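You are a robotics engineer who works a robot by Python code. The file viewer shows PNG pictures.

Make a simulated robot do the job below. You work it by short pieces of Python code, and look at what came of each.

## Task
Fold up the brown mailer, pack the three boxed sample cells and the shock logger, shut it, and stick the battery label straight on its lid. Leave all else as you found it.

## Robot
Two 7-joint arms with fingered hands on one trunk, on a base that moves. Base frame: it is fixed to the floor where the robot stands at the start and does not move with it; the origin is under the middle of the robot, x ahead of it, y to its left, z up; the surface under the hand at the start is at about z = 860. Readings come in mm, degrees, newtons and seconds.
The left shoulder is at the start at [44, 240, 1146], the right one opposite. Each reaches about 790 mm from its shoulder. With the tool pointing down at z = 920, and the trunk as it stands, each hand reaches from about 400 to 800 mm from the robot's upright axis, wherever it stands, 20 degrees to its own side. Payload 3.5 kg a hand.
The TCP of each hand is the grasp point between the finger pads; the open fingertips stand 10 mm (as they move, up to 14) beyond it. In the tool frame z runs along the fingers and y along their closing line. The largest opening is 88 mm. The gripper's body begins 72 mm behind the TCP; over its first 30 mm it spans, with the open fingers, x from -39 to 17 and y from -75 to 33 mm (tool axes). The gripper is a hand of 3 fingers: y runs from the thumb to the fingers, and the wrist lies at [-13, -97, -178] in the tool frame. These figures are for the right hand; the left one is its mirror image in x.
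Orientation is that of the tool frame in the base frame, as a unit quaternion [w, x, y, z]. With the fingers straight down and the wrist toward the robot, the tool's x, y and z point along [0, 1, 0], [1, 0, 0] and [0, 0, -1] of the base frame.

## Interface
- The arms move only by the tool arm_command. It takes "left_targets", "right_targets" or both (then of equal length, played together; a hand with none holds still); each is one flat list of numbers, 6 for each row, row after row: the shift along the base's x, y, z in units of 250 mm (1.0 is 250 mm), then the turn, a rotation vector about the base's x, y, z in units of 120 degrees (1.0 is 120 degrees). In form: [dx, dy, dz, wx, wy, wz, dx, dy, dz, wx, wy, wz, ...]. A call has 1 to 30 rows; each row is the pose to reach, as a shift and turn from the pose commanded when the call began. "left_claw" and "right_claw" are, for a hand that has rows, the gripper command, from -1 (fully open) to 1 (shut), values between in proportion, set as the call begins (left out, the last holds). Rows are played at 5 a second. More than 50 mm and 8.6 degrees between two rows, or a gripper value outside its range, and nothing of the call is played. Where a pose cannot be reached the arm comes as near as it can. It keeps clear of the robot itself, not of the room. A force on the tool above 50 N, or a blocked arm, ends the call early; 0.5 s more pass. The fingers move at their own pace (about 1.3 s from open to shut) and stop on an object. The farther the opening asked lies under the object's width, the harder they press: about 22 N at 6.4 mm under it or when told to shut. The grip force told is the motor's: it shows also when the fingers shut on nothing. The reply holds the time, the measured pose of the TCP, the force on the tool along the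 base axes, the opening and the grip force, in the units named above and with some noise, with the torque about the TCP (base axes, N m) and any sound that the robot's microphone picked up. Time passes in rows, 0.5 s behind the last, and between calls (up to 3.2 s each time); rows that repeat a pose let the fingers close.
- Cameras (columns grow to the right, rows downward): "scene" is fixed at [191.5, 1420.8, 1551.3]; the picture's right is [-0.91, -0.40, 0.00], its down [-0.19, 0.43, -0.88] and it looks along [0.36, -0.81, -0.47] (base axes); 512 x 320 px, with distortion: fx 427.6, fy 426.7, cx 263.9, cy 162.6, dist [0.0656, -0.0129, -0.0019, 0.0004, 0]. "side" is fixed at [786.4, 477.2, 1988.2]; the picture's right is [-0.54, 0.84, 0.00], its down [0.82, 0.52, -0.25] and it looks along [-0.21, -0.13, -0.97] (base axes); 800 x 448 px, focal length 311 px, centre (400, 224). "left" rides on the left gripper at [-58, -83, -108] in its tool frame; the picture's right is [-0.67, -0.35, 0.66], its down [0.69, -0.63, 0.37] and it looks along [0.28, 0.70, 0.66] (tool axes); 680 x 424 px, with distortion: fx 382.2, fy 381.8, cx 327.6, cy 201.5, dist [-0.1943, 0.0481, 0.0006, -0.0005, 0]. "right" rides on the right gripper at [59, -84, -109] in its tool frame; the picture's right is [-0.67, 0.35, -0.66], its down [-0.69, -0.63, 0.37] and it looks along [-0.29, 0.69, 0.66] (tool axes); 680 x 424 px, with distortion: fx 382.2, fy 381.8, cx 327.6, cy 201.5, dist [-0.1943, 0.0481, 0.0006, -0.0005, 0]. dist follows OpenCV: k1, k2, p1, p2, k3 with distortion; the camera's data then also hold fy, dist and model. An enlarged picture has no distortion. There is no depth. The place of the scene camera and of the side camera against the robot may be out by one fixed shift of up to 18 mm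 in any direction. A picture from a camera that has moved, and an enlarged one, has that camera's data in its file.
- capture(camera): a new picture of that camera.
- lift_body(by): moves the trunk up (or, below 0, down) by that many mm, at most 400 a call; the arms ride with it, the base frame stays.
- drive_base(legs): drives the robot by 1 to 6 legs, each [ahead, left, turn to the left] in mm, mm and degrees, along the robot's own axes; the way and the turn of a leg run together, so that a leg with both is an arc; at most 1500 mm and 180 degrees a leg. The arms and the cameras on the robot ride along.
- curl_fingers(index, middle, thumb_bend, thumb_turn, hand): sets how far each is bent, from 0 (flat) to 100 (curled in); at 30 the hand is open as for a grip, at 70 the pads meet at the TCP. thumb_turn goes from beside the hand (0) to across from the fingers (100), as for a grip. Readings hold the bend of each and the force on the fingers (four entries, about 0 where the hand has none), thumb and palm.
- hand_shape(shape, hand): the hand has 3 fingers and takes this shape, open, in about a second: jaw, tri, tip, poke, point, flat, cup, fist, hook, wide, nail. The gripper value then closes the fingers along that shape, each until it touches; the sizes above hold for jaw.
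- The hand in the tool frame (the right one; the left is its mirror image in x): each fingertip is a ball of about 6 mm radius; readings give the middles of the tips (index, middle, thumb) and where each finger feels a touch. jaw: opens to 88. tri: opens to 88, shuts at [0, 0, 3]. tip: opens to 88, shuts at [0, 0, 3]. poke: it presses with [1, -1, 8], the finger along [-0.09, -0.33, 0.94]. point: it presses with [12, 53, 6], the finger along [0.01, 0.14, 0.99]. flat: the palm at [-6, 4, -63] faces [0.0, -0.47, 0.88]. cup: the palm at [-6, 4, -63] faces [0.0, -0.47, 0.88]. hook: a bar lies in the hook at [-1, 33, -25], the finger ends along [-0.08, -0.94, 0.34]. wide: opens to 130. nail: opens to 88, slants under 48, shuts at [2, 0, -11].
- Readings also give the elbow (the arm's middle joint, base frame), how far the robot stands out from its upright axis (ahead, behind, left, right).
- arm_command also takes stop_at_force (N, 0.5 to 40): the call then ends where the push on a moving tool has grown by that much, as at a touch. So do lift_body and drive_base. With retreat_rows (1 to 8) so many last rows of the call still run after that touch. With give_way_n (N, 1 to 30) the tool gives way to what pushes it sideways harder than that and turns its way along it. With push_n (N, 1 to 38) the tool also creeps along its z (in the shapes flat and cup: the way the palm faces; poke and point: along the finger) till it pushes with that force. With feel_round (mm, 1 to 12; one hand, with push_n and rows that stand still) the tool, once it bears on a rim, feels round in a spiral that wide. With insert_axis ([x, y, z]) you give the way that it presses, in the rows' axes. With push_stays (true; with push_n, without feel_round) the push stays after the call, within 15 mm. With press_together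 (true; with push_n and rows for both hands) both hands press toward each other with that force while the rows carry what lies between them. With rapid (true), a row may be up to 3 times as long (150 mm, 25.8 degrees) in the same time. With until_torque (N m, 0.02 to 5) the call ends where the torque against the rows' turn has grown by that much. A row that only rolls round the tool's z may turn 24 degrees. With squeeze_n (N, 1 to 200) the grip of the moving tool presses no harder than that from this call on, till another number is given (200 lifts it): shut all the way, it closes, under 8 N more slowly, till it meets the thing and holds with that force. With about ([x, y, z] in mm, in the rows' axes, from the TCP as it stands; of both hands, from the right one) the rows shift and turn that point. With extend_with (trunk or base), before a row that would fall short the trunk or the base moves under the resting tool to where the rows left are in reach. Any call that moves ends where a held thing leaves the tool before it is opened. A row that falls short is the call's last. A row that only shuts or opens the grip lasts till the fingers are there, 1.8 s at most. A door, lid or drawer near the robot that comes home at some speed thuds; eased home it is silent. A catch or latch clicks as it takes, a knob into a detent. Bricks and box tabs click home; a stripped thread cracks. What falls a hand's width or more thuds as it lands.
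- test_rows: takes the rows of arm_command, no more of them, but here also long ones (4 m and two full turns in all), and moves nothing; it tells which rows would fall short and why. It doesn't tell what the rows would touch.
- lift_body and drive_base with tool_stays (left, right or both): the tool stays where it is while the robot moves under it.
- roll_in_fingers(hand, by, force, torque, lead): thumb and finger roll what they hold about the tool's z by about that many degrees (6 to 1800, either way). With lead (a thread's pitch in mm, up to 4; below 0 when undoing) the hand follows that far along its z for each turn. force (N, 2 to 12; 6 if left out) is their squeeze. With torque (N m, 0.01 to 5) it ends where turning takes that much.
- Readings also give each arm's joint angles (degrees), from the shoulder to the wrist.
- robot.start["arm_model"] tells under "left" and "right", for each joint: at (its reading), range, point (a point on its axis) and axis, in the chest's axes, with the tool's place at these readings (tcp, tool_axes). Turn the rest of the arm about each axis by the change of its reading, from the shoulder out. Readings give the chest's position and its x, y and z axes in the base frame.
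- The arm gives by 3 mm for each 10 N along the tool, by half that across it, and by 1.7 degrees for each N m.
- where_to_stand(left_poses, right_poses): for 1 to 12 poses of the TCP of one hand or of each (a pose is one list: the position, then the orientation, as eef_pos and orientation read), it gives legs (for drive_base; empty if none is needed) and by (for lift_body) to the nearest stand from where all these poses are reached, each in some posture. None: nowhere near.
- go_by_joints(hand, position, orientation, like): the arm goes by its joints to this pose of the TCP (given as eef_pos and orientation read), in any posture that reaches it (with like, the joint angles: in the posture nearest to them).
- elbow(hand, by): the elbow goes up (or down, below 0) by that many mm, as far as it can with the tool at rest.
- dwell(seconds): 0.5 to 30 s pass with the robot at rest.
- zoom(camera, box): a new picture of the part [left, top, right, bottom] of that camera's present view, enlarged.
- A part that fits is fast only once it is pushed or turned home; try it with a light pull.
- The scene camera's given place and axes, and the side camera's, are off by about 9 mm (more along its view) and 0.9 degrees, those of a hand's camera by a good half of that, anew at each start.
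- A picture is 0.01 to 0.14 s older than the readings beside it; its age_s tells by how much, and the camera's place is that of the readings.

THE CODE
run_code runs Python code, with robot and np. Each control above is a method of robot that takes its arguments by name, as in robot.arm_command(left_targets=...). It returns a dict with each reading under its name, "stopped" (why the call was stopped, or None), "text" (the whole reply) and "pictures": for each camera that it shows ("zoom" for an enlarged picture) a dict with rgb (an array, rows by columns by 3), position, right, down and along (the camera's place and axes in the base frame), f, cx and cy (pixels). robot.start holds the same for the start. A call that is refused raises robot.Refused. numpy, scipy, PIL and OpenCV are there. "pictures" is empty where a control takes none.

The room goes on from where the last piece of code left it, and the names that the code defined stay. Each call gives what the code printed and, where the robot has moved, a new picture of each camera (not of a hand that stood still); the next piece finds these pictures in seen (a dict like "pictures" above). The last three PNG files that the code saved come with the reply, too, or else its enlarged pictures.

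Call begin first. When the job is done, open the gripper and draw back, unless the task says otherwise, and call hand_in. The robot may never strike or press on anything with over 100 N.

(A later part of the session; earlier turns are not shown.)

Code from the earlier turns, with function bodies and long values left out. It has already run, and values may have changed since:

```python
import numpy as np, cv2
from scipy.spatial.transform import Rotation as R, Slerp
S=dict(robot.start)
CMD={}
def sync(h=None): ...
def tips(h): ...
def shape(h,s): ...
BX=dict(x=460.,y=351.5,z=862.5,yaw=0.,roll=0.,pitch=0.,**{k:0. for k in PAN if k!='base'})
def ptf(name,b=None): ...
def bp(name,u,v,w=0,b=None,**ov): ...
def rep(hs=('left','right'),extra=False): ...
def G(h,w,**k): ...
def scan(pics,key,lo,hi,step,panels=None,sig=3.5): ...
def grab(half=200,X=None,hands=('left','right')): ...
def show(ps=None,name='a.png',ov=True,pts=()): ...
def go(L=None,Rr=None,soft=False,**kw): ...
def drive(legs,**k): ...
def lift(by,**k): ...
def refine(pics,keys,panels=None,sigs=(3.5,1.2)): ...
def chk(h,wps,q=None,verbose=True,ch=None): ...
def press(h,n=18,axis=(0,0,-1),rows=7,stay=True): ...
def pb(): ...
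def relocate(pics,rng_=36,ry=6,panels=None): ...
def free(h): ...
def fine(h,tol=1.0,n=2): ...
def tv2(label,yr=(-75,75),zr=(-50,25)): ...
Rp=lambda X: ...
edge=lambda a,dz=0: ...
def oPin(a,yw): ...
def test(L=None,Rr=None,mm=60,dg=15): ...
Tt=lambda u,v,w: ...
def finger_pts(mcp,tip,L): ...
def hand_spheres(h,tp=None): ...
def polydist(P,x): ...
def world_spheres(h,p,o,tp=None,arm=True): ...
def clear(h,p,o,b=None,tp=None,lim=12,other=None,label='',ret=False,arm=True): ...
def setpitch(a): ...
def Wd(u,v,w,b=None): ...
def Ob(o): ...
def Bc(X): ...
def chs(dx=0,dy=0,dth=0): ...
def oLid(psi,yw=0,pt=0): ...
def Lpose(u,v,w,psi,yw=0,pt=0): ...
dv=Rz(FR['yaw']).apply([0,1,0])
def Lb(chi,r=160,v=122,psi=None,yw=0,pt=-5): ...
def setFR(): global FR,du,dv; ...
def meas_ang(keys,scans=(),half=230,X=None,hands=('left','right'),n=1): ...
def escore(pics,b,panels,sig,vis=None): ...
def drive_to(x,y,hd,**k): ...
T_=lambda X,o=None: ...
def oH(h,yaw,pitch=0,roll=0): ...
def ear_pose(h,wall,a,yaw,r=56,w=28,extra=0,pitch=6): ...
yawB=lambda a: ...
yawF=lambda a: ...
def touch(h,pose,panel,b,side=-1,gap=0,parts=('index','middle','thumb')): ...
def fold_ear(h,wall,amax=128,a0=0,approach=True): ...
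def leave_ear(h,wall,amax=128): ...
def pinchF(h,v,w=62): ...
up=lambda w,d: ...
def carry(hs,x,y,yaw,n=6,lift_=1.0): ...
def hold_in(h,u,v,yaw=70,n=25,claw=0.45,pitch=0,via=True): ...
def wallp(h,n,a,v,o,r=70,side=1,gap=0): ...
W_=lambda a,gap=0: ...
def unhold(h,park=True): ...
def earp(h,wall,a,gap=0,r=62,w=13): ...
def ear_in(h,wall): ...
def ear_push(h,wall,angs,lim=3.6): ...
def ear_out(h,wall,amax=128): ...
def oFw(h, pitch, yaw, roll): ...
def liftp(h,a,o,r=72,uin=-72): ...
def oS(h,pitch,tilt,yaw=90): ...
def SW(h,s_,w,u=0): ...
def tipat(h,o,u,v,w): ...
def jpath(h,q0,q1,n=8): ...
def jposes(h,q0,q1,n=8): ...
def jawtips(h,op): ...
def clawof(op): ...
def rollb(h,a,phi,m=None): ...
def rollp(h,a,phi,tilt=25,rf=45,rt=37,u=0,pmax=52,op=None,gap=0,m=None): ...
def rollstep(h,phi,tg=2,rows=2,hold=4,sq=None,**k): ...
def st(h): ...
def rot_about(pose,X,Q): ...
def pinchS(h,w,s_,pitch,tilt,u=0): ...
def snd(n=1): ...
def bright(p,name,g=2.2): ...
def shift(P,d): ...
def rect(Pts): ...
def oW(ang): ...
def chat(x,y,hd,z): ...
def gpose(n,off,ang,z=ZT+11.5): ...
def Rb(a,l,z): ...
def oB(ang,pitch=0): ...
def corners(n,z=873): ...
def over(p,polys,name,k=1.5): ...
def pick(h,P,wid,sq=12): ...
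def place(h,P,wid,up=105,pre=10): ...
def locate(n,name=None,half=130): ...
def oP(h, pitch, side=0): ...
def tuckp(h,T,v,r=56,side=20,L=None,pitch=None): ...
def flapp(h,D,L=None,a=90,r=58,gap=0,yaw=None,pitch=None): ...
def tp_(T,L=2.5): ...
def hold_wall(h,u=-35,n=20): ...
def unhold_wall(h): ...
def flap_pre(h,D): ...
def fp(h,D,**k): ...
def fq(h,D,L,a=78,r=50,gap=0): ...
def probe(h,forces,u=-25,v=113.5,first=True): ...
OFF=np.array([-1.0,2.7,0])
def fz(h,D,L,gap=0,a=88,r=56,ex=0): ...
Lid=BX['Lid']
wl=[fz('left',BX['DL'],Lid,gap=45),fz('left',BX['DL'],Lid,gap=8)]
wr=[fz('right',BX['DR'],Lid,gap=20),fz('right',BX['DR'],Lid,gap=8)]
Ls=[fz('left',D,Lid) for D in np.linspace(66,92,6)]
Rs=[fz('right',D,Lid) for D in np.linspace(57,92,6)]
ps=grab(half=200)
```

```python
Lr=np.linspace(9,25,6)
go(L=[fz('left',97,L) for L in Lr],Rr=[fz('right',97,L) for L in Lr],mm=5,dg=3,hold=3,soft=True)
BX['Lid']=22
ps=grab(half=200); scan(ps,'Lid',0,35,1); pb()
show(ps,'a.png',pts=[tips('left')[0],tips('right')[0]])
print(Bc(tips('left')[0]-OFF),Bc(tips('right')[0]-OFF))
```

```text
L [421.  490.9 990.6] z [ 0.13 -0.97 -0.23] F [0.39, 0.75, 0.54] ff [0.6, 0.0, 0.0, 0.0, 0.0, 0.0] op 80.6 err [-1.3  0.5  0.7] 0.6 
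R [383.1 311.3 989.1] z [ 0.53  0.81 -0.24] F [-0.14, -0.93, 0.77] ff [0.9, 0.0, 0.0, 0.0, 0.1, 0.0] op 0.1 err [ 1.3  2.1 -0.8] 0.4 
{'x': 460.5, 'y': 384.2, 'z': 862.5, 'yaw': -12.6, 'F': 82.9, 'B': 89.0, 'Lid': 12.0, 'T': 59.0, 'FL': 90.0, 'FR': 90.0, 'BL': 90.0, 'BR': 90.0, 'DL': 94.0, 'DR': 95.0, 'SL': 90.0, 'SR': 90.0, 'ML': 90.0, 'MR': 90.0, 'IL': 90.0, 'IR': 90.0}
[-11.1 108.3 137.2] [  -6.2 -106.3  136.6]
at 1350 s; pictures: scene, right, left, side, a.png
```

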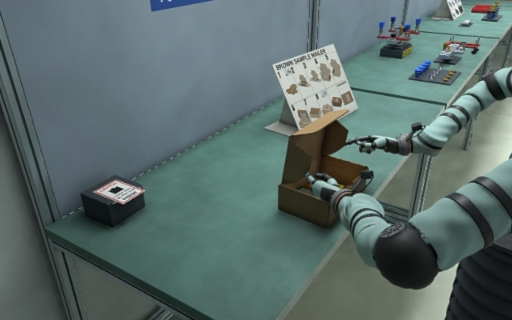

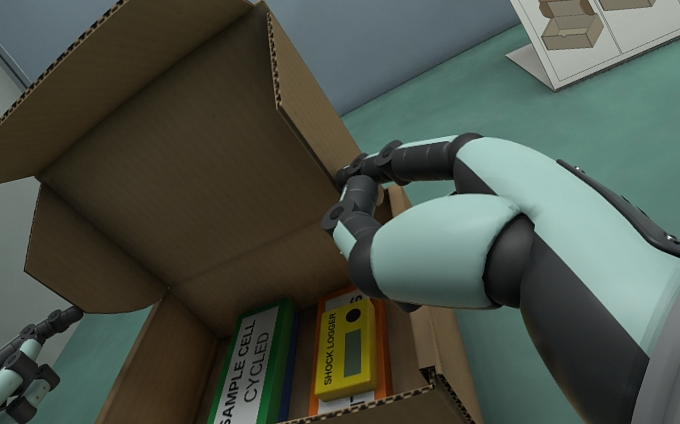

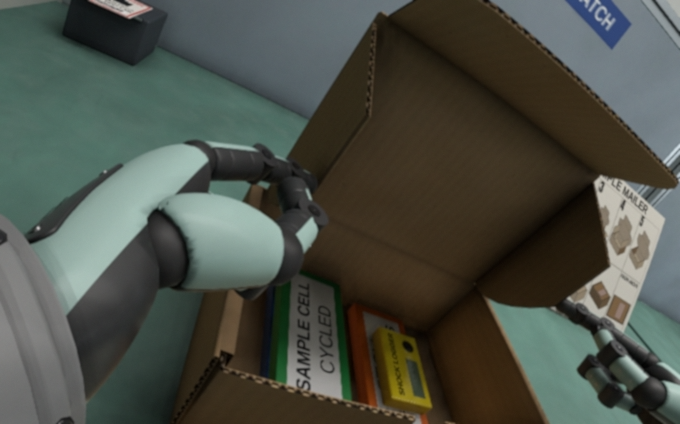

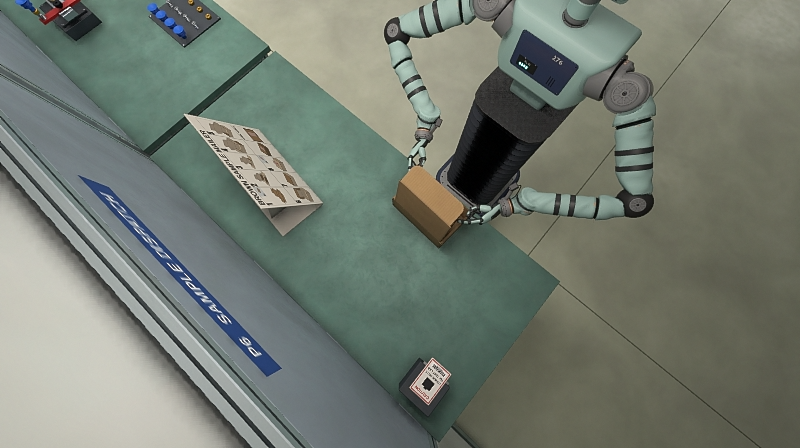

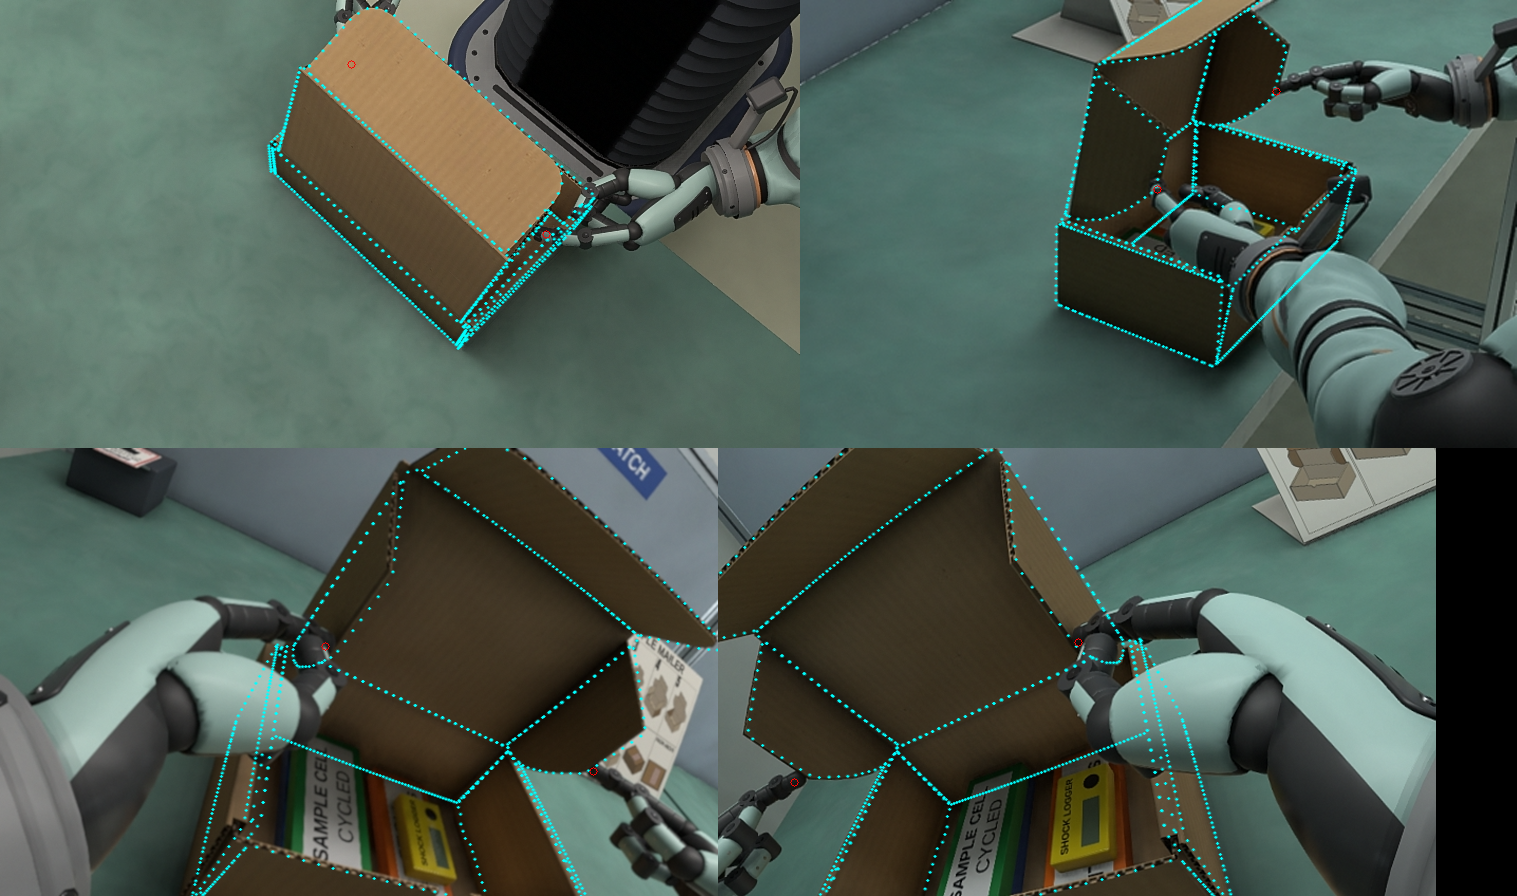

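```python
def fy(h,D,L,gap=0,a=102,r=28,ex=0,pit=None):
    s=1 if h=='left' else -1
    return shift(flapp(h,D,L=L,a=a,r=r,gap=gap,yaw=np.interp(D,[55,97],[92,72]),pitch=np.interp(L,[5,60],[10,20]) if pit is None else pit),OFF-s*dv*ex)
for D,L in ((60,7),(75,7),(98,7),(98,25),(98,45),(98,55),(98,62)):
    for h in ('left','right'):
        clear(h,*shift(fy(h,D,L),-OFF),b=dict(Lid=L,DL=D,DR=D),lim=14,label=f'{D} {L}')
for h in ('left','right'):
    chk(h,[fy(h,60,7,gap=20),fy(h,60,7),fy(h,98,7),fy(h,98,30),fy(h,98,58)])
    Rm,t=ptf('D'+h[0].upper()); x=(tips(h)[0]-OFF-t)@Rm; print(h,x[0]-157.5,abs(x[1])-107.5,x[2])
```

```text
60 7 left index2/DL:-1 thumb2/DL:0 thumb1/DL:2 middle1/DL:9 middle0/DL:11 index1/DL:12
60 7 right thumb2/DR:0 index2/DR:1 thumb1/DR:2 middle1/DR:9 middle0/DR:11 index1/DR:13
75 7 left index2/DL:-1 thumb1/DL:6 thumb2/DL:6 index1/DL:13
75 7 right index2/DR:0 thumb1/DR:5 thumb2/DR:6 index1/DR:13
98 7 left index2/DL:-1 index1/DL:13
98 7 right index2/DR:-1 index1/DR:14
98 25 left index2/DL:-1 index1/DL:13
98 25 right index2/DR:-1 index1/DR:14
98 45 left index2/DL:0 thumb2/DL:13 index1/DL:13
98 45 right index2/DR:0 thumb2/DR:13 index1/DR:13
98 55 left index2/DL:0 thumb2/DL:12 index1/DL:13
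98 55 right index2/DR:0 thumb2/DR:12 index1/DR:13
98 62 left index2/DL:0 thumb2/DL:12 index1/DL:13 middle0/SL:13 middle1/SL:13 middle0/ML:13 middle1/ML:13
98 62 right index2/DR:0 thumb2/DR:12 middle1/SR:12 index1/DR:13 middle0/SR:13 middle0/MR:13 middle1/MR:13
chk left ok (37, 0, [30.0, 37.0, -20.0, 78.0, 127.0, -46.0, 23.0]) end [ 10.  33. -25. 107.  48. -27.  76.] elbow [ 75. 844. 998.]
left 73.02225676378072 75.72289463614814 -6.053394283324092
chk right ok (33, 4, [8.0, 22.0, -20.0, 111.0, 36.0, -34.0, 85.0]) end [  5.  22. -22. 111.  33. -34.  84.] elbow [-76. 123. 971.]
right 71.56546327206993 71.10923156237956 -5.059173255437137
at 1350 s; pictures: none, as the robot has not moved
```

```python
Lr=np.linspace(22,10,4)
go(L=[fz('left',95,L) for L in Lr],Rr=[fz('right',95,L) for L in Lr],mm=6,dg=3,soft=True)
Ds=[(85,0),(72,0),(60,4),(58,18)]
go(L=[fz('left',D,8,gap=g) for D,g in Ds],Rr=[fz('right',D,8,gap=g) for D,g in Ds],mm=8,dg=3,hold=2,soft=True)
BX.update(Lid=7,DL=65,DR=62)
ps=grab(half=200); scan(ps,'Lid',0,20,1); scan(ps,'DL',50,80,1); scan(ps,'DR',50,80,1); pb()
show(ps,'a.png',pts=[tips('left')[0],tips('right')[0]])
```

```text
L [ 441.2  491.2 1011.1] z [ 0.13 -0.97 -0.19] F [-0.6, 1.2, 0.5] ff [0.7, 0.1, 0.1, 0.0, 0.0, 0.1] op 80.6 err [1.  3.3 0.6] 0.5 
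R [ 400.5  305.9 1010.7] z [ 0.53  0.82 -0.2 ] F [-0.2, -1.0, -0.3] ff [0.8, 0.0, 0.0, 0.0, 0.0, 0.1] op 0.1 err [1.4 2.1 0.2] 0.5 
L [ 475.   541.6 1016.1] z [-0.06 -0.98 -0.18] F [-0.1, 0.13, -0.08] ff [0.0, 0.1, 0.0, 0.0, 0.1, 0.1] op 0.2 err [-0.3  1.8  0.5] 0.2 
R [ 410.9  242.7 1016.1] z [ 0.36  0.91 -0.19] F [-0.12, -0.02, 0.01] ff [0.1, 0.1, 0.0, 0.0, 0.1, 0.0] op 0.1 err [2.1 0.8 0.5] 0.4 
{'x': 460.5, 'y': 384.2, 'z': 862.5, 'yaw': -12.6, 'F': 82.9, 'B': 89.0, 'Lid': 4.0, 'T': 59.0, 'FL': 90.0, 'FR': 90.0, 'BL': 90.0, 'BR': 90.0, 'DL': 72.0, 'DR': 72.0, 'SL': 90.0, 'SR': 90.0, 'ML': 90.0, 'MR': 90.0, 'IL': 90.0, 'IR': 90.0}
at 1354 s; pictures: scene, right, left, side, a.png
```

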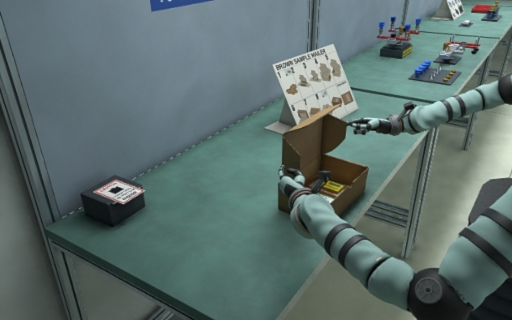

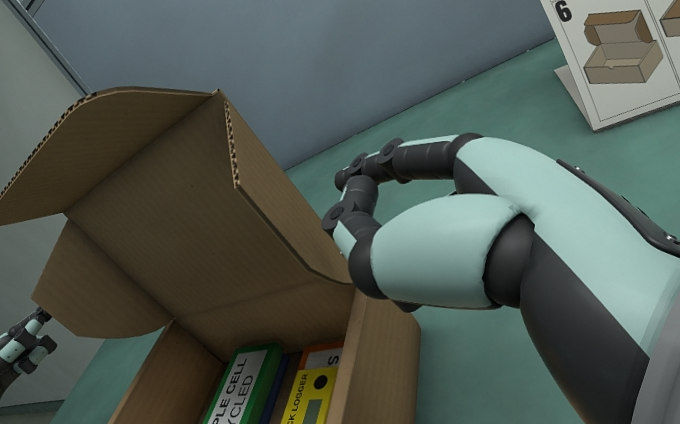

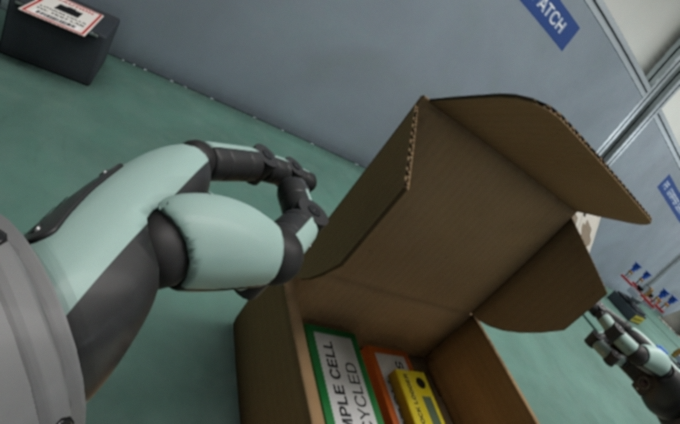

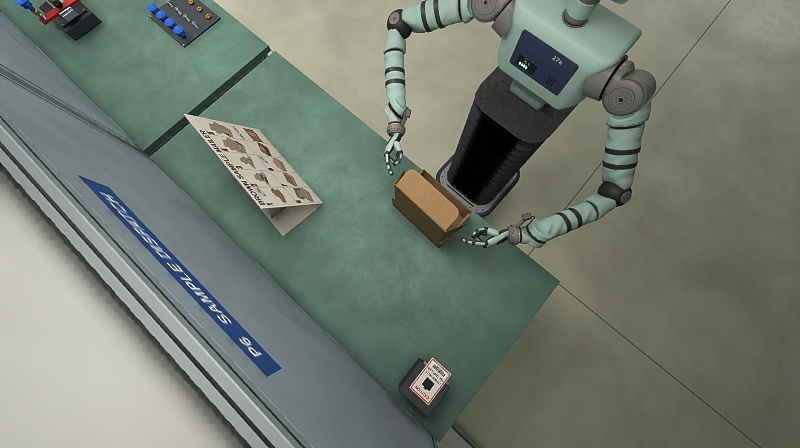

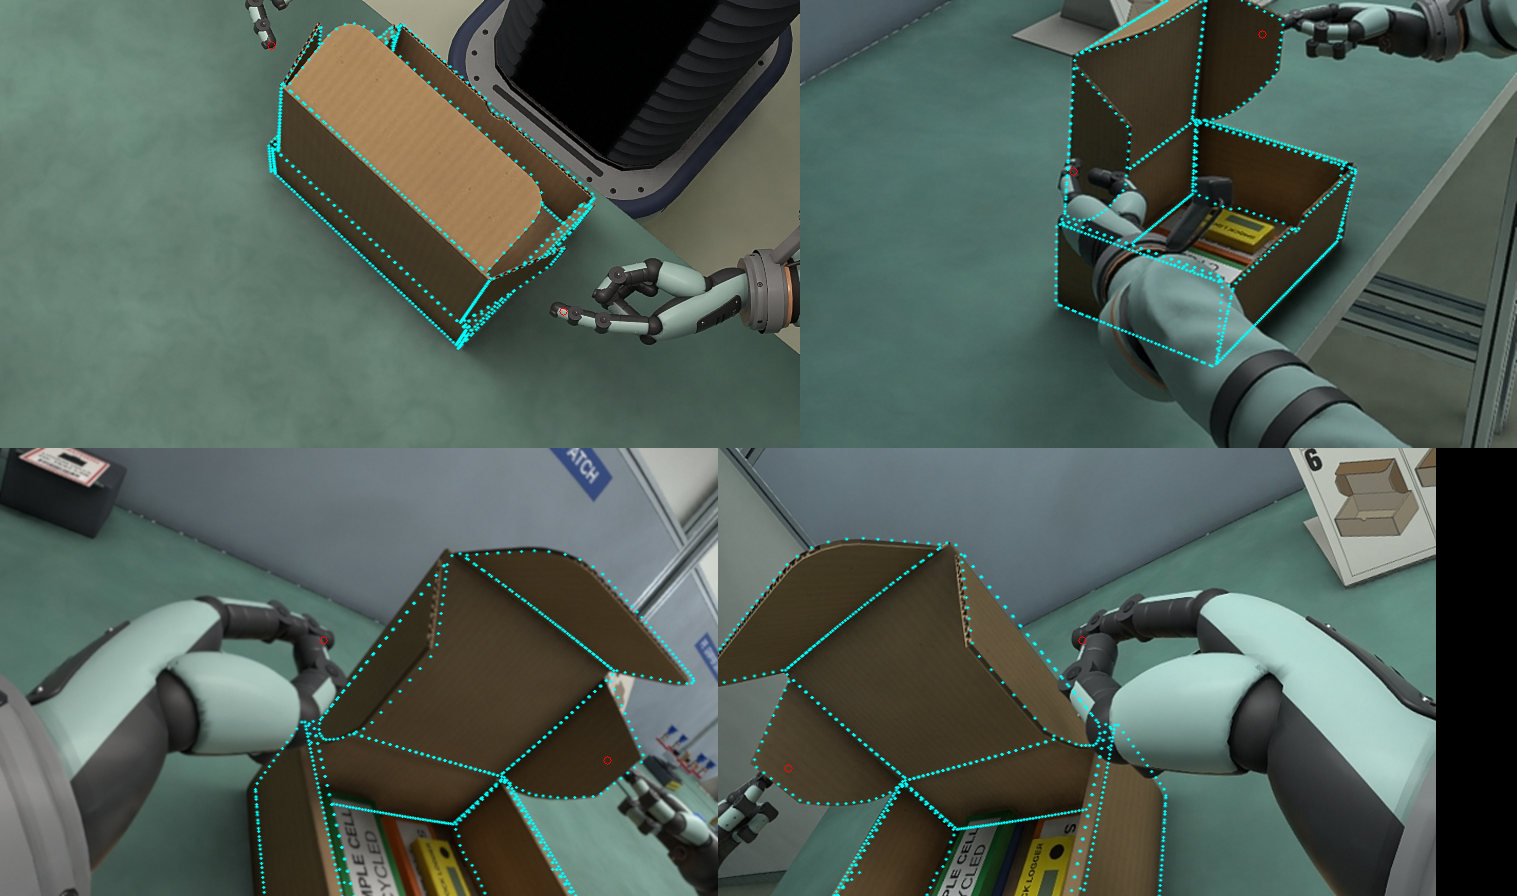

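```python
k=dict(a=102,r=26)
go(L=fy('left',70,4,gap=14,**k),Rr=fy('right',70,4,gap=14,**k),mm=12,hold=1,quiet=True)
go(L=fy('left',70,4,gap=6,**k),Rr=fy('right',70,4,gap=6,**k),mm=6,hold=2,quiet=True)
fine('left');fine('right')
Ds=np.linspace(72,101,5)
go(L=[fy('left',D,4,**k) for D in Ds],Rr=[fy('right',D,4,**k) for D in Ds],mm=4,dg=3,hold=2,soft=True)
print(Bc(tips('left')[0]-OFF),Bc(tips('right')[0]-OFF))
BX.update(DL=97,DR=97)
ps=grab(half=200); scan(ps,'Lid',0,20,1); pb()
show(ps,'a.png',pts=[tips('left')[0],tips('right')[0]])
```

```text
L [ 487.4  510.2 1032.9] z [-0.12 -0.98 -0.17] F [0.06, -0.28, -0.35] ff [0.1, 0.1, 0.0, 0.0, 0.0, 0.0] op 0.2 err [-0.7  0.4 -0.3] 0.2 
R [ 433.6  264.7 1032.5] z [ 0.3   0.94 -0.18] F [-0.36, -0.24, 0.13] ff [0.1, 0.1, 0.0, 0.1, 0.0, 0.0] op 0.1 err [ 0.5  1.1 -0.7] 0.4 
L [ 477.7  484.  1032.4] z [ 0.1  -0.98 -0.17] F [0.87, 2.62, -0.19] ff [2.6, 0.0, 0.0, 0.0, 0.0, 0.1] op 0.2 err [ 1.3  2.8 -0.4] 0.3 
R [ 434.9  293.2 1033.5] z [ 0.5   0.85 -0.18] F [-0.66, -1.8, -0.42] ff [2.2, 0.0, 0.1, 0.0, 0.0, 0.0] op 80.4 err [ 0.2 -1.3  0.7] 0.3 
[ 47.2 113.4 180.5] [  46.5 -113.1  181. ]
{'x': 460.5, 'y': 384.2, 'z': 862.5, 'yaw': -12.6, 'F': 82.9, 'B': 89.0, 'Lid': 5.0, 'T': 59.0, 'FL': 90.0, 'FR': 90.0, 'BL': 90.0, 'BR': 90.0, 'DL': 97.0, 'DR': 97.0, 'SL': 90.0, 'SR': 90.0, 'ML': 90.0, 'MR': 90.0, 'IL': 90.0, 'IR': 90.0}
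at 1362 s; pictures: scene, right, left, side, a.png
```

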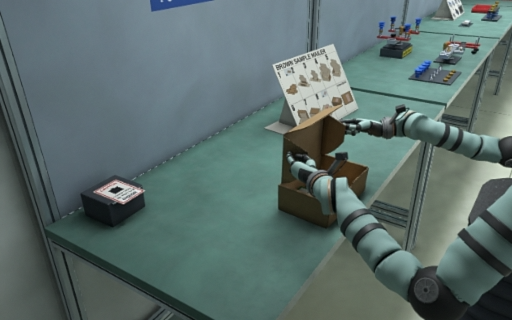

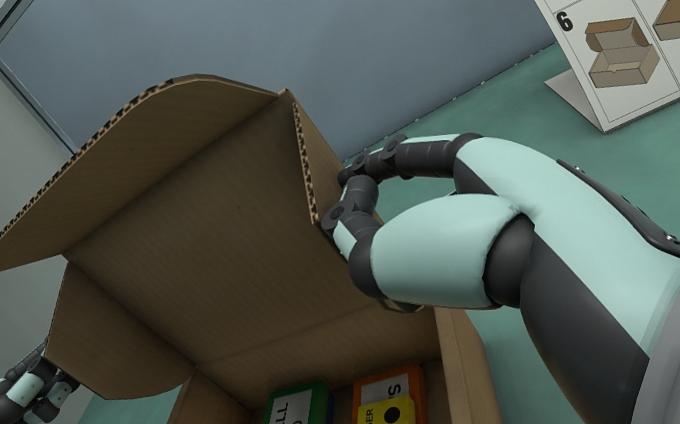

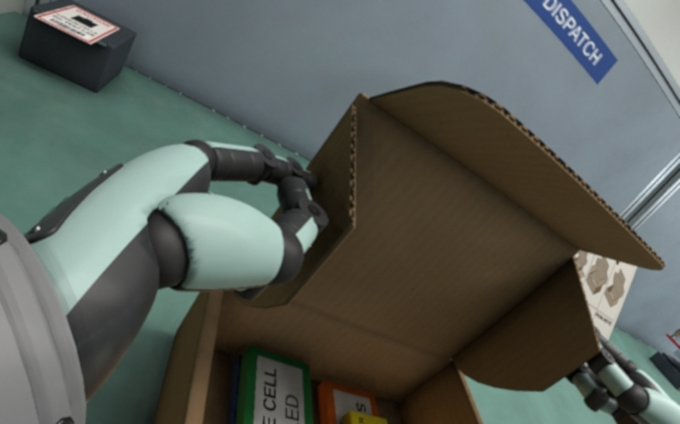

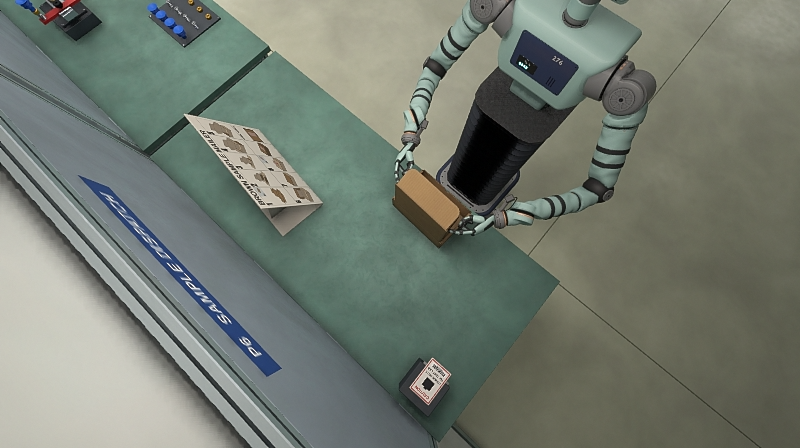

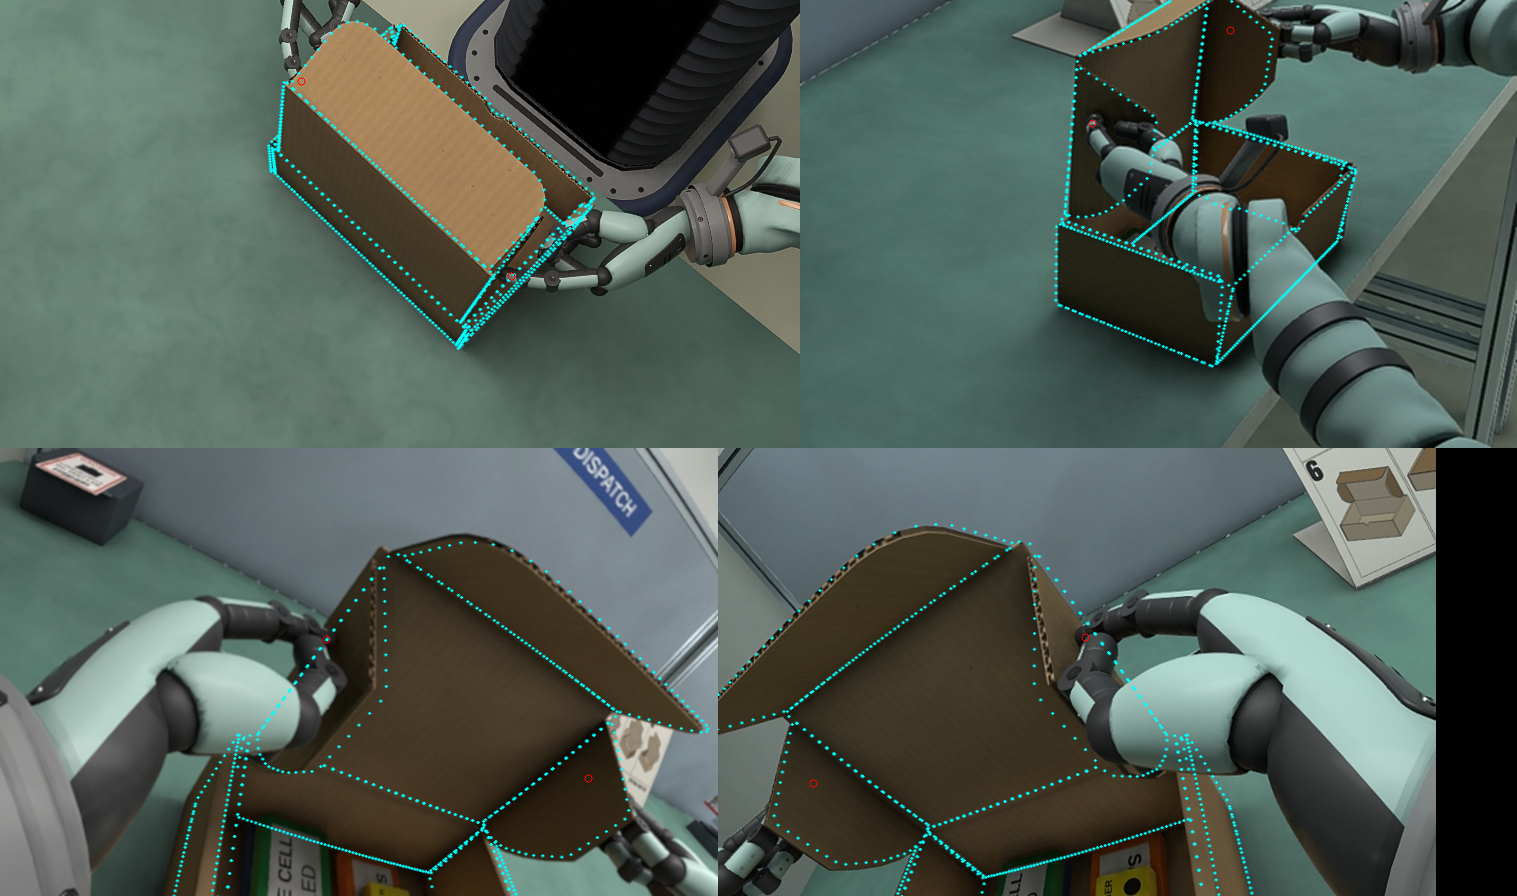

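```python
k=dict(a=102,r=26,ex=2.5)
go(L=fy('left',101,4,**k),Rr=fy('right',101,4,**k),mm=4,dg=3,hold=1,soft=True)
Lr=np.linspace(7,26,7)
go(L=[fy('left',101,L,**k) for L in Lr],Rr=[fy('right',101,L,**k) for L in Lr],mm=6,dg=3,hold=2,soft=True)
BX['Lid']=22
ps=grab(half=200); scan(ps,'Lid',0,35,1); pb()
show(ps,'a.png',pts=[tips('left')[0],tips('right')[0]])
def onflap():
    for h in ('left','right'):
        Rm,t=ptf('D'+h[0].upper()); x=(tips(h)[0]-OFF-t)@Rm; print(h,'a,r,n',np.round([x[0]-157.5,abs(x[1])-107.5,x[2]],1),Bc(tips(h)[0]-OFF))
onflap()
```

```text
L [ 476.8  480.5 1033.2] z [ 0.1  -0.98 -0.17] F [1.0, 3.0, -0.3] ff [3.1, 0.1, 0.0, 0.1, 0.0, 0.0] op 0.2 err [0.9 1.8 0.4] 0.5 
R [ 436.2  297.  1032.9] z [ 0.51  0.84 -0.18] F [-1.5, -3.0, 0.5] ff [2.8, 0.0, 0.1, 0.0, 0.1, 0.0] op 0.0 err [1.  0.1 0.1] 0.4 
L [ 442.3  488.7 1012.9] z [ 0.09 -0.97 -0.23] F [0.92, 1.32, 0.34] ff [1.3, 0.1, 0.0, 0.0, 0.0, 0.0] op 80.6 err [ 0.9  1.5 -0.7] 0.3 
R [ 398.9  303.5 1013.3] z [ 0.49  0.84 -0.24] F [-0.16, -1.12, 0.25] ff [1.2, 0.0, 0.1, 0.0, 0.1, 0.1] op 80.6 err [-1.5 -0.5 -0.3] 0.3 
{'x': 460.5, 'y': 384.2, 'z': 862.5, 'yaw': -12.6, 'F': 82.9, 'B': 89.0, 'Lid': 15.0, 'T': 59.0, 'FL': 90.0, 'FR': 90.0, 'BL': 90.0, 'BR': 90.0, 'DL': 97.0, 'DR': 97.0, 'SL': 90.0, 'SR': 90.0, 'ML': 90.0, 'MR': 90.0, 'IL': 90.0, 'IR': 90.0}
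left a,r,n [93.5 47.3 -5.6] [  8.5 107.3 159.2]
right a,r,n [94.2 47.8 -6.1] [   7.9 -107.7  159.7]
at 1365 s; pictures: scene, right, left, side, a.png
```

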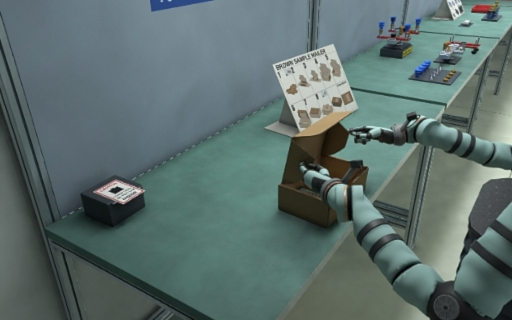

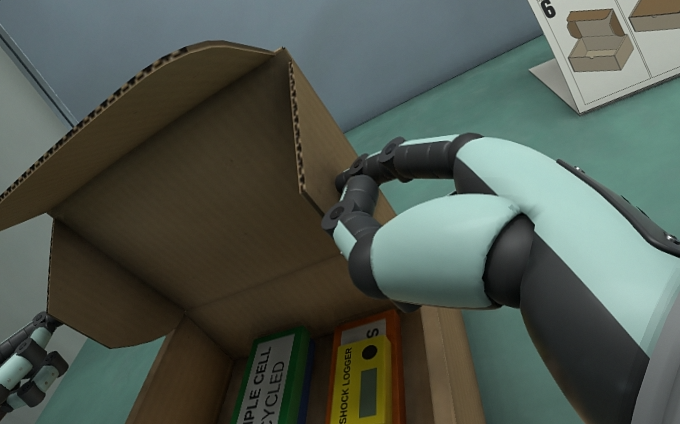

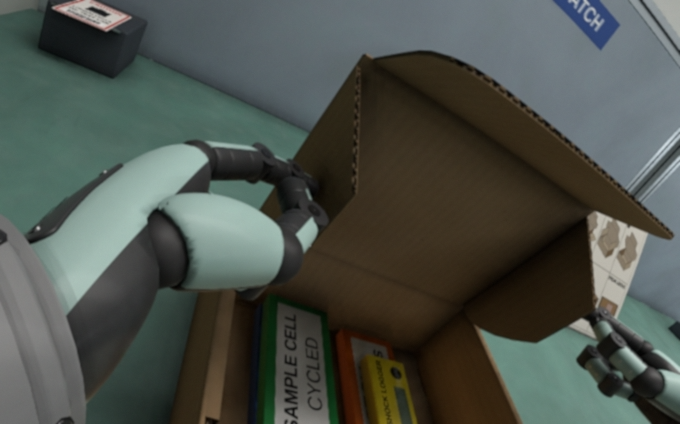

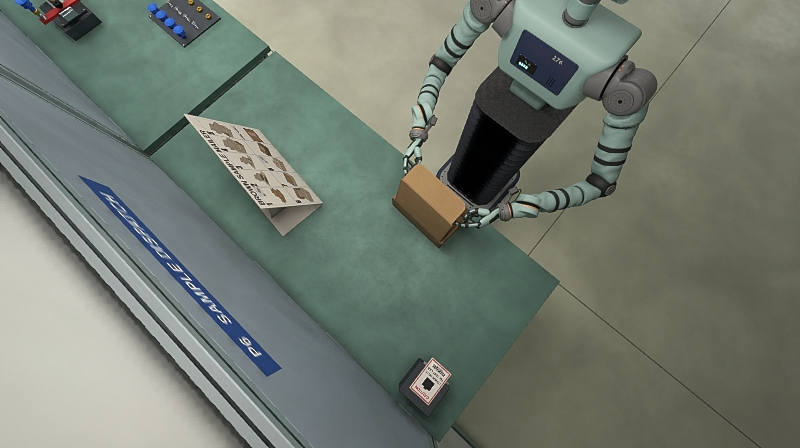

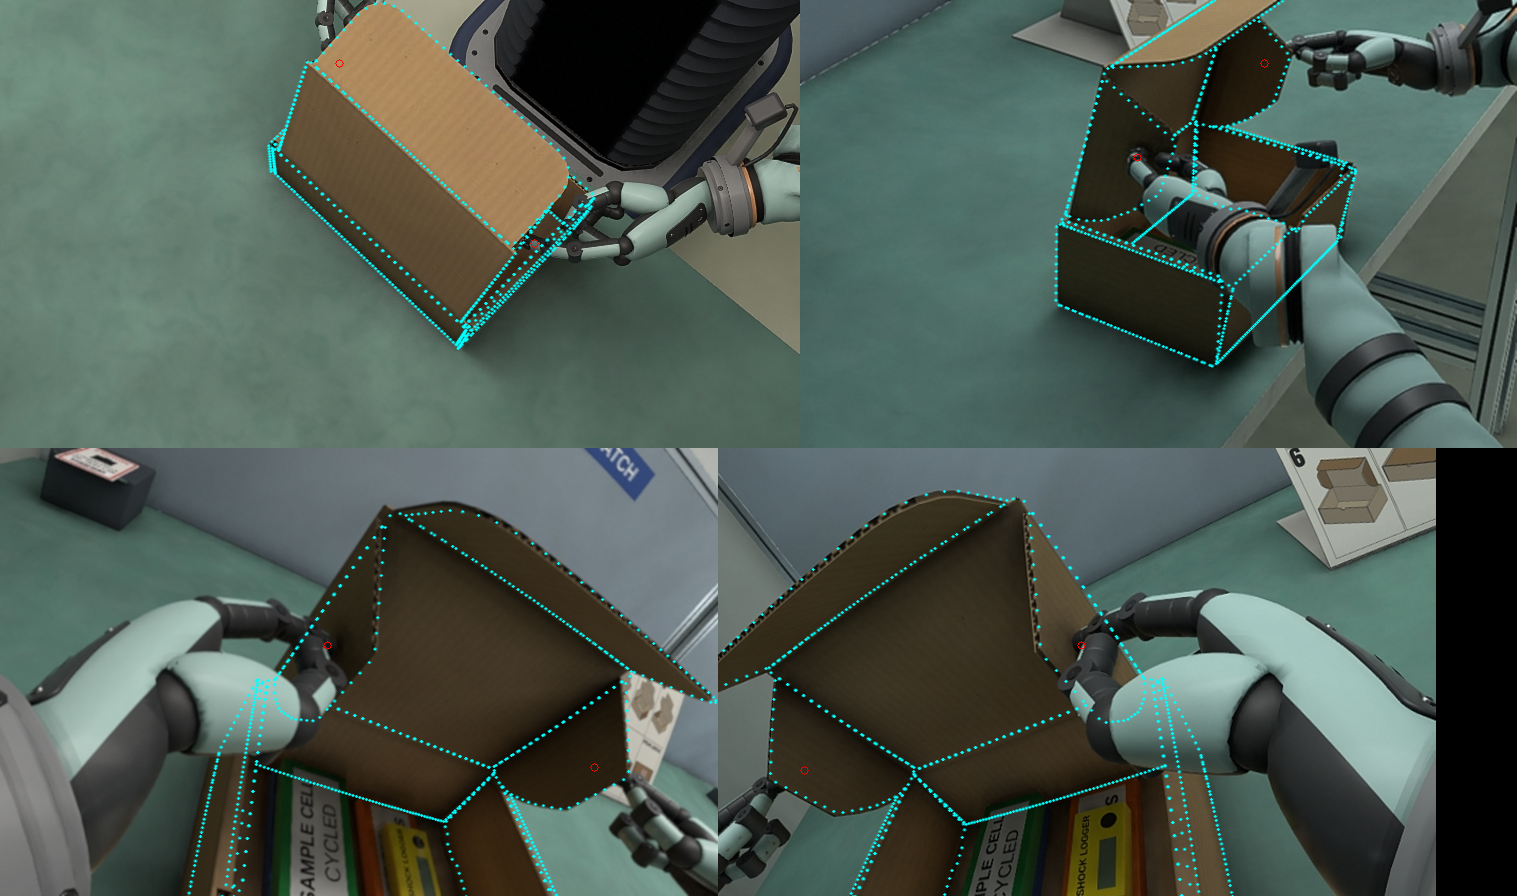

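```python
def lidax(L):
    Rm,t=ptf('Lid',dict(BX,Lid=L)); return Rm[:,0],Rm[:,1],-Rm[:,2],Rm@np.array([157.5,0,0])+t   # e_a,e_v,e_n,hinge
def sc(h,L,D=97,op=50,a=108,psi=16,phi=None,pit=12,gapf=0,out=0):
    s=1 if h=='left' else -1; ea,ev,en,H=lidax(L); eo=s*ev
    phi=np.interp(L,[10,55],[5,-15]) if phi is None else phi
    y=np.cos(np.radians(phi))*en+np.sin(np.radians(phi))*ea; y=np.cos(np.radians(psi))*y-np.sin(np.radians(psi))*eo
    z=-eo-(-eo@y)*y; z/=np.linalg.norm(z); x=np.cross(y,z); dn=x if x[2]<0 else -x
    z=np.cos(np.radians(pit))*z+np.sin(np.radians(pit))*dn; x=np.cross(y,z)
    o=R.from_matrix(np.array([x,y,z]).T); T=jawtips(h,op); r=50
    for _ in range(4):
        p=bp('D'+h[0].upper(),157.5+a,s*(107.5+r),-7.5,Lid=L,**{'D'+h[0].upper():D})-o.apply(T[2])
        n=((p+o.apply(T[:2])-H)@en).min(); r+=n-7.5-gapf
    sc.r=r; sc.f=[((p+o.apply(T[i])-H)@np.array([ea,eo,en]).T).round() for i in (0,1)]
    return (p+OFF+out*eo,o)
for L,D,g,out in ((12,73,7,40),(12,73,7,0),(12,97,7,0),(12,97,0,0),(30,97,0,0),(45,97,0,0),(55,97,0,0)):
    P=sc('left',L,D,gapf=g,out=out); print(L,D,round(sc.r),sc.f,end=' ')
    clear('left',*shift(P,-OFF),b=dict(Lid=L,DL=D,DR=97),tp=jawtips('left',50),lim=14)
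chk('left',[fy('left',70,15,a=94,r=47,gap=45),sc('left',12,73,gapf=7,out=40),sc('left',12),sc('left',30),sc('left',55)])
```

```text
12 73 49 [array([117., 111.,  14.]), array([104., 114.,  16.])]  left clear
12 73 49 [array([117., 111.,  14.]), array([104., 114.,  16.])]  left thumb2/DL:0 index2/Lid:7 index2/DL:7 middle2/Lid:10 middle2/DL:10
12 97 44 [array([117.,  92.,  14.]), array([104.,  94.,  16.])]  left thumb2/DL:0 index2/Lid:7 middle2/Lid:8 middle2/DL:13 index2/DL:14
12 97 51 [array([117.,  91.,   8.]), array([104.,  93.,   9.])]  left index2/Lid:0 thumb2/DL:0 middle2/Lid:1 index1/Lid:9 middle2/DL:9 index2/DL:9 index1/DL:10
30 97 51 [array([109.,  91.,   8.]), array([95., 93.,  8.])]  left middle2/Lid:0 index2/Lid:0 thumb2/DL:0 middle2/DL:8 index1/Lid:10 index2/DL:10 index1/DL:11 middle1/Lid:13 middle1/DL:14
45 97 49 [array([102.,  91.,   9.]), array([88., 94.,  7.])]  left middle2/Lid:0 thumb2/DL:0 index2/Lid:1 middle2/DL:8 index1/Lid:11 index2/DL:11 index1/DL:12 middle1/Lid:13 middle1/DL:14
55 97 48 [array([97., 91., 10.]), array([84., 94.,  7.])]  left middle2/Lid:0 thumb2/DL:0 index2/Lid:2 middle2/DL:8 index2/DL:11 index1/Lid:12 middle1/Lid:13 index1/DL:13 middle1/DL:13
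chk left ok (38, 1, [70.0, 44.0, -96.0, 40.0, 7.0, 76.0, 107.0]) end [ 54.  44. -77.  57.   5.  65.  76.] elbow [ 246.  812. 1129.]
at 1365 s; pictures: none, as the robot has not moved
```

```python
kk=dict(a=94,r=47)
G('left',[fy('left',88,14,**kk),fy('left',75,13,**kk),fy('left',70,12,gap=15,**kk)],mm=8,dg=4,soft=True,quiet=True)
G('left',shift(CMD['left'],dv*60),mm=25,soft=True)
shape('left','jaw'); sync('left')
G('left',sc('left',12,73,gapf=7,out=70),mm=20,dg=6,lc=clawof(50),hold=2,quiet=True)
G('left',sc('left',12,73,gapf=7,out=25),mm=15,dg=6,hold=2); fine('left')
print(np.array(S['left_fingertips']))
BX.update(DL=73,Lid=12)
ps=grab(half=200); scan(ps,'Lid',0,25,1); scan(ps,'DL',55,90,1); pb()
show(ps,'a.png',pts=list(tips('left'))+[tips('right')[0]]); rep(); onflap()
```

```text
L [ 475.6  593.6 1015.7] z [-0.13 -0.97 -0.2 ] F [-1.0, 0.0, 0.1] ff [0.1, 0.0, 0.0, 0.1, 0.1, 0.1] op 80.6 err [-1.2  3.5 -2. ] 0.3 
L [ 534.6  518.8 1050.7] z [-0.41 -0.87 -0.27] F [0.15, -0.21, -0.02] ff [0.0, 0.1, 0.0, 0.0, 0.1, 0.0] op 50.2 err [ 0.9 -3.9  0.4] 0.1 
L [ 534.3  522.5 1050.1] z [-0.4  -0.87 -0.27] F [0.15, -0.52, 0.42] ff [0.0, 0.0, 0.0, 0.0, 0.1, 0.0] op 50.2 err [ 0.6 -0.2 -0.2] 0.3 
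[[ -5.1  31.3   3. ]
 [  9.7  30.8   4. ]
 [  0.2 -31.3   3.1]]
{'x': 460.5, 'y': 384.2, 'z': 862.5, 'yaw': -12.6, 'F': 82.9, 'B': 89.0, 'Lid': 9.0, 'T': 59.0, 'FL': 90.0, 'FR': 90.0, 'BL': 90.0, 'BR': 90.0, 'DL': 74.0, 'DR': 97.0, 'SL': 90.0, 'SR': 90.0, 'ML': 90.0, 'MR': 90.0, 'IL': 90.0, 'IR': 90.0}
L [ 534.3  522.5 1050.1] z [-0.4  -0.87 -0.27] F [0.15, -0.52, 0.42] ff [0.0, 0.0, 0.0, 0.0, 0.1, 0.0] op 50.2 err [ 0.6 -0.2 -0.2] 0.3 
R [ 400.1  303.8 1014.4] z [ 0.49  0.84 -0.24] F [0.37, -1.17, 0.32] ff [0.8, 0.1, 0.0, 0.0, 0.0, 0.0] op 80.7 err [-0.3 -0.2  0.8] 0.3 
left a,r,n [117.8  -1.  -30.1] [ 70.2 136.1 198. ]
right a,r,n [89.6 53.5 -7.4] [  11.4 -108.3  161.2]
at 1375 s; pictures: scene, left, side, a.png
```

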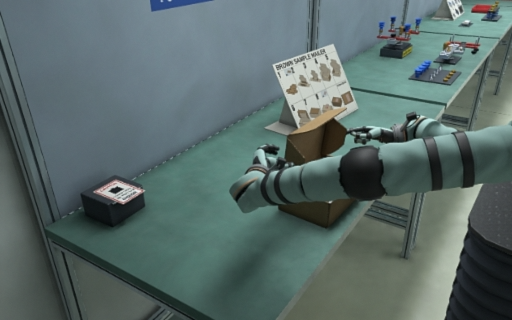

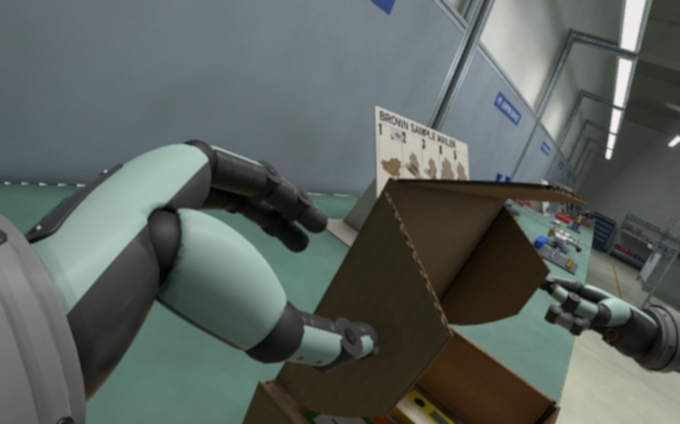

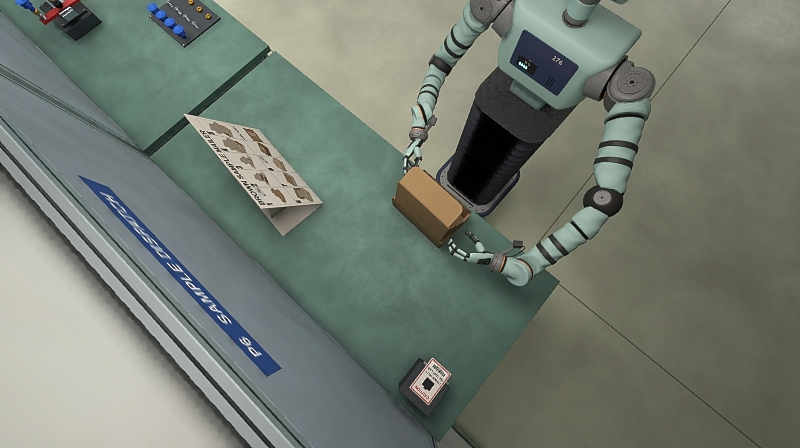

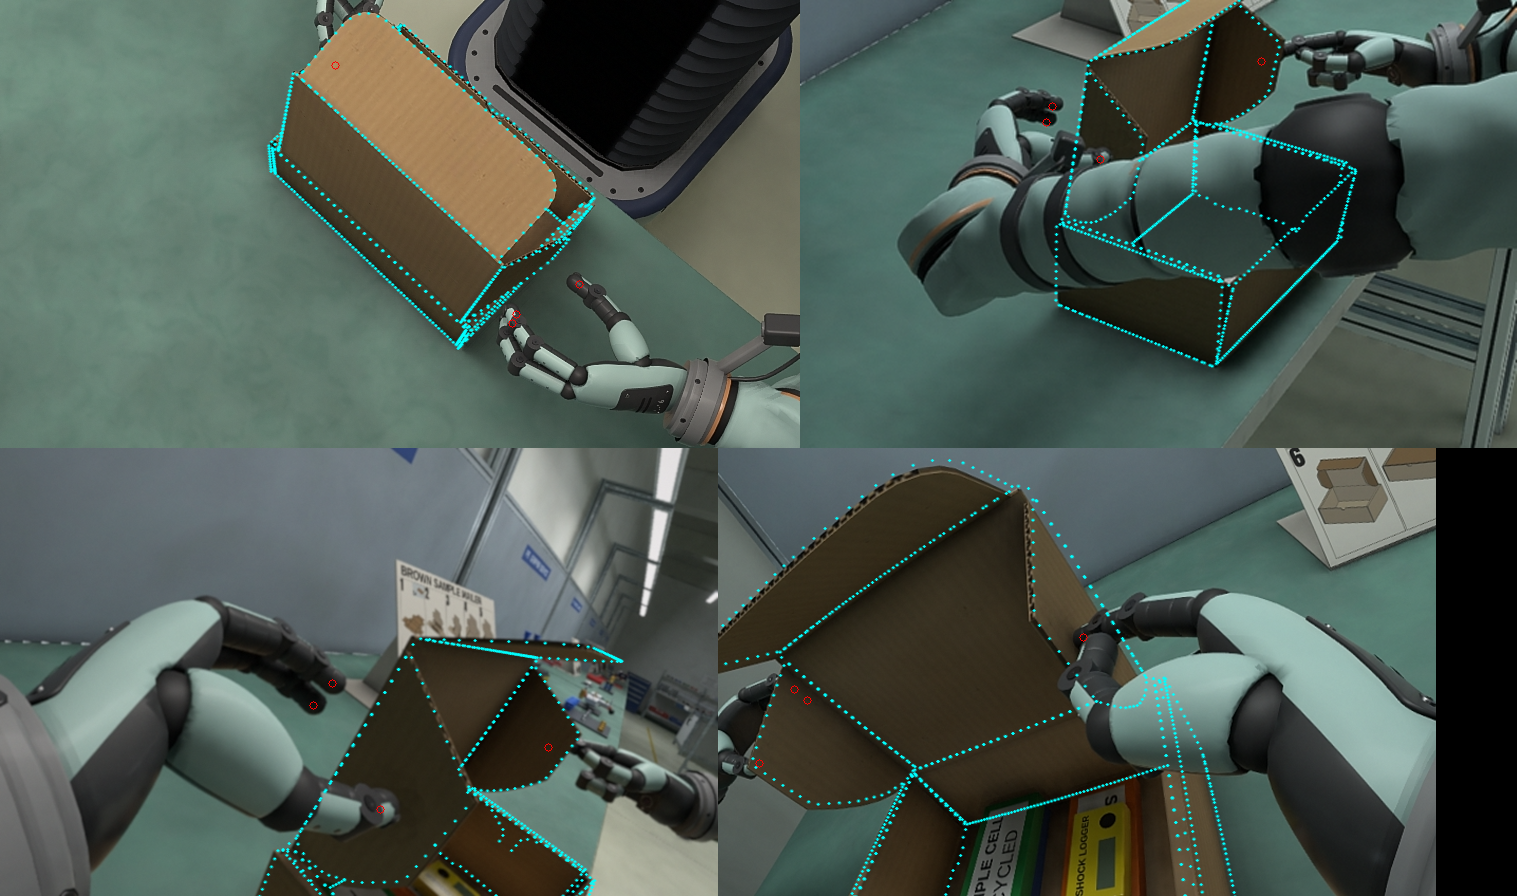

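```python
G('left',[sc('left',9,74,gapf=7,out=6),sc('left',9,80,gapf=7),sc('left',9,90,gapf=6),sc('left',9,97,gapf=4)],mm=5,dg=3,hold=2,soft=True)
print(Bc(tips('left')-OFF))
Lr=np.linspace(9,30,8)
go(L=[sc('left',L,97) for L in Lr],Rr=[fy('right',97,L,a=np.interp(L,[9,30],[91,96]),r=np.interp(L,[9,30],[52,47])) for L in Lr],mm=5,dg=3,hold=2,soft=True)
BX.update(DL=96,DR=96,Lid=28)
ps=grab(half=200); scan(ps,'Lid',10,40,1); pb()
show(ps,'a.png',pts=list(tips('left'))+[tips('right')[0]]); onflap()
```

```text
L [ 526.4  481.2 1049.8] z [-0.42 -0.87 -0.26] F [0.51, 0.81, 0.22] ff [0.0, 0.0, 0.0, 0.0, 1.1, 0.0] op 49.1 err [-0.2  2.7 -2.2] 0.4 
[[ 71.9  94.  196.8]
 [ 75.4  96.1 182.5]
 [ 14.6 113.7 178.5]]
L [ 490.7  488.2 1025.3] z [-0.36 -0.88 -0.31] F [1.32, 0.49, 2.37] ff [0.8, 0.9, 0.0, 0.0, 0.8, 0.0] op 42.4 err [ 1.6  1.9 -1.7] 0.5 
R [379.5 305.6 993.4] z [ 0.49  0.83 -0.25] F [-0.61, -1.16, 0.37] ff [1.2, 0.1, 0.0, 0.0, 0.0, 0.0] op 0.1 err [-0.3 -1.  -0.1] 0.4 
{'x': 460.5, 'y': 384.2, 'z': 862.5, 'yaw': -12.6, 'F': 82.9, 'B': 89.0, 'Lid': 29.0, 'T': 59.0, 'FL': 90.0, 'FR': 90.0, 'BL': 90.0, 'BR': 90.0, 'DL': 96.0, 'DR': 96.0, 'SL': 90.0, 'SR': 90.0, 'ML': 90.0, 'MR': 90.0, 'IL': 90.0, 'IR': 90.0}
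left a,r,n [107.1  -2.   13.4] [ 30.1  94.4 176.1]
right a,r,n [94.9 48.4 -6.4] [ -10.2 -108.8  140.9]
at 1382 s; pictures: scene, right, left, side, a.png
```

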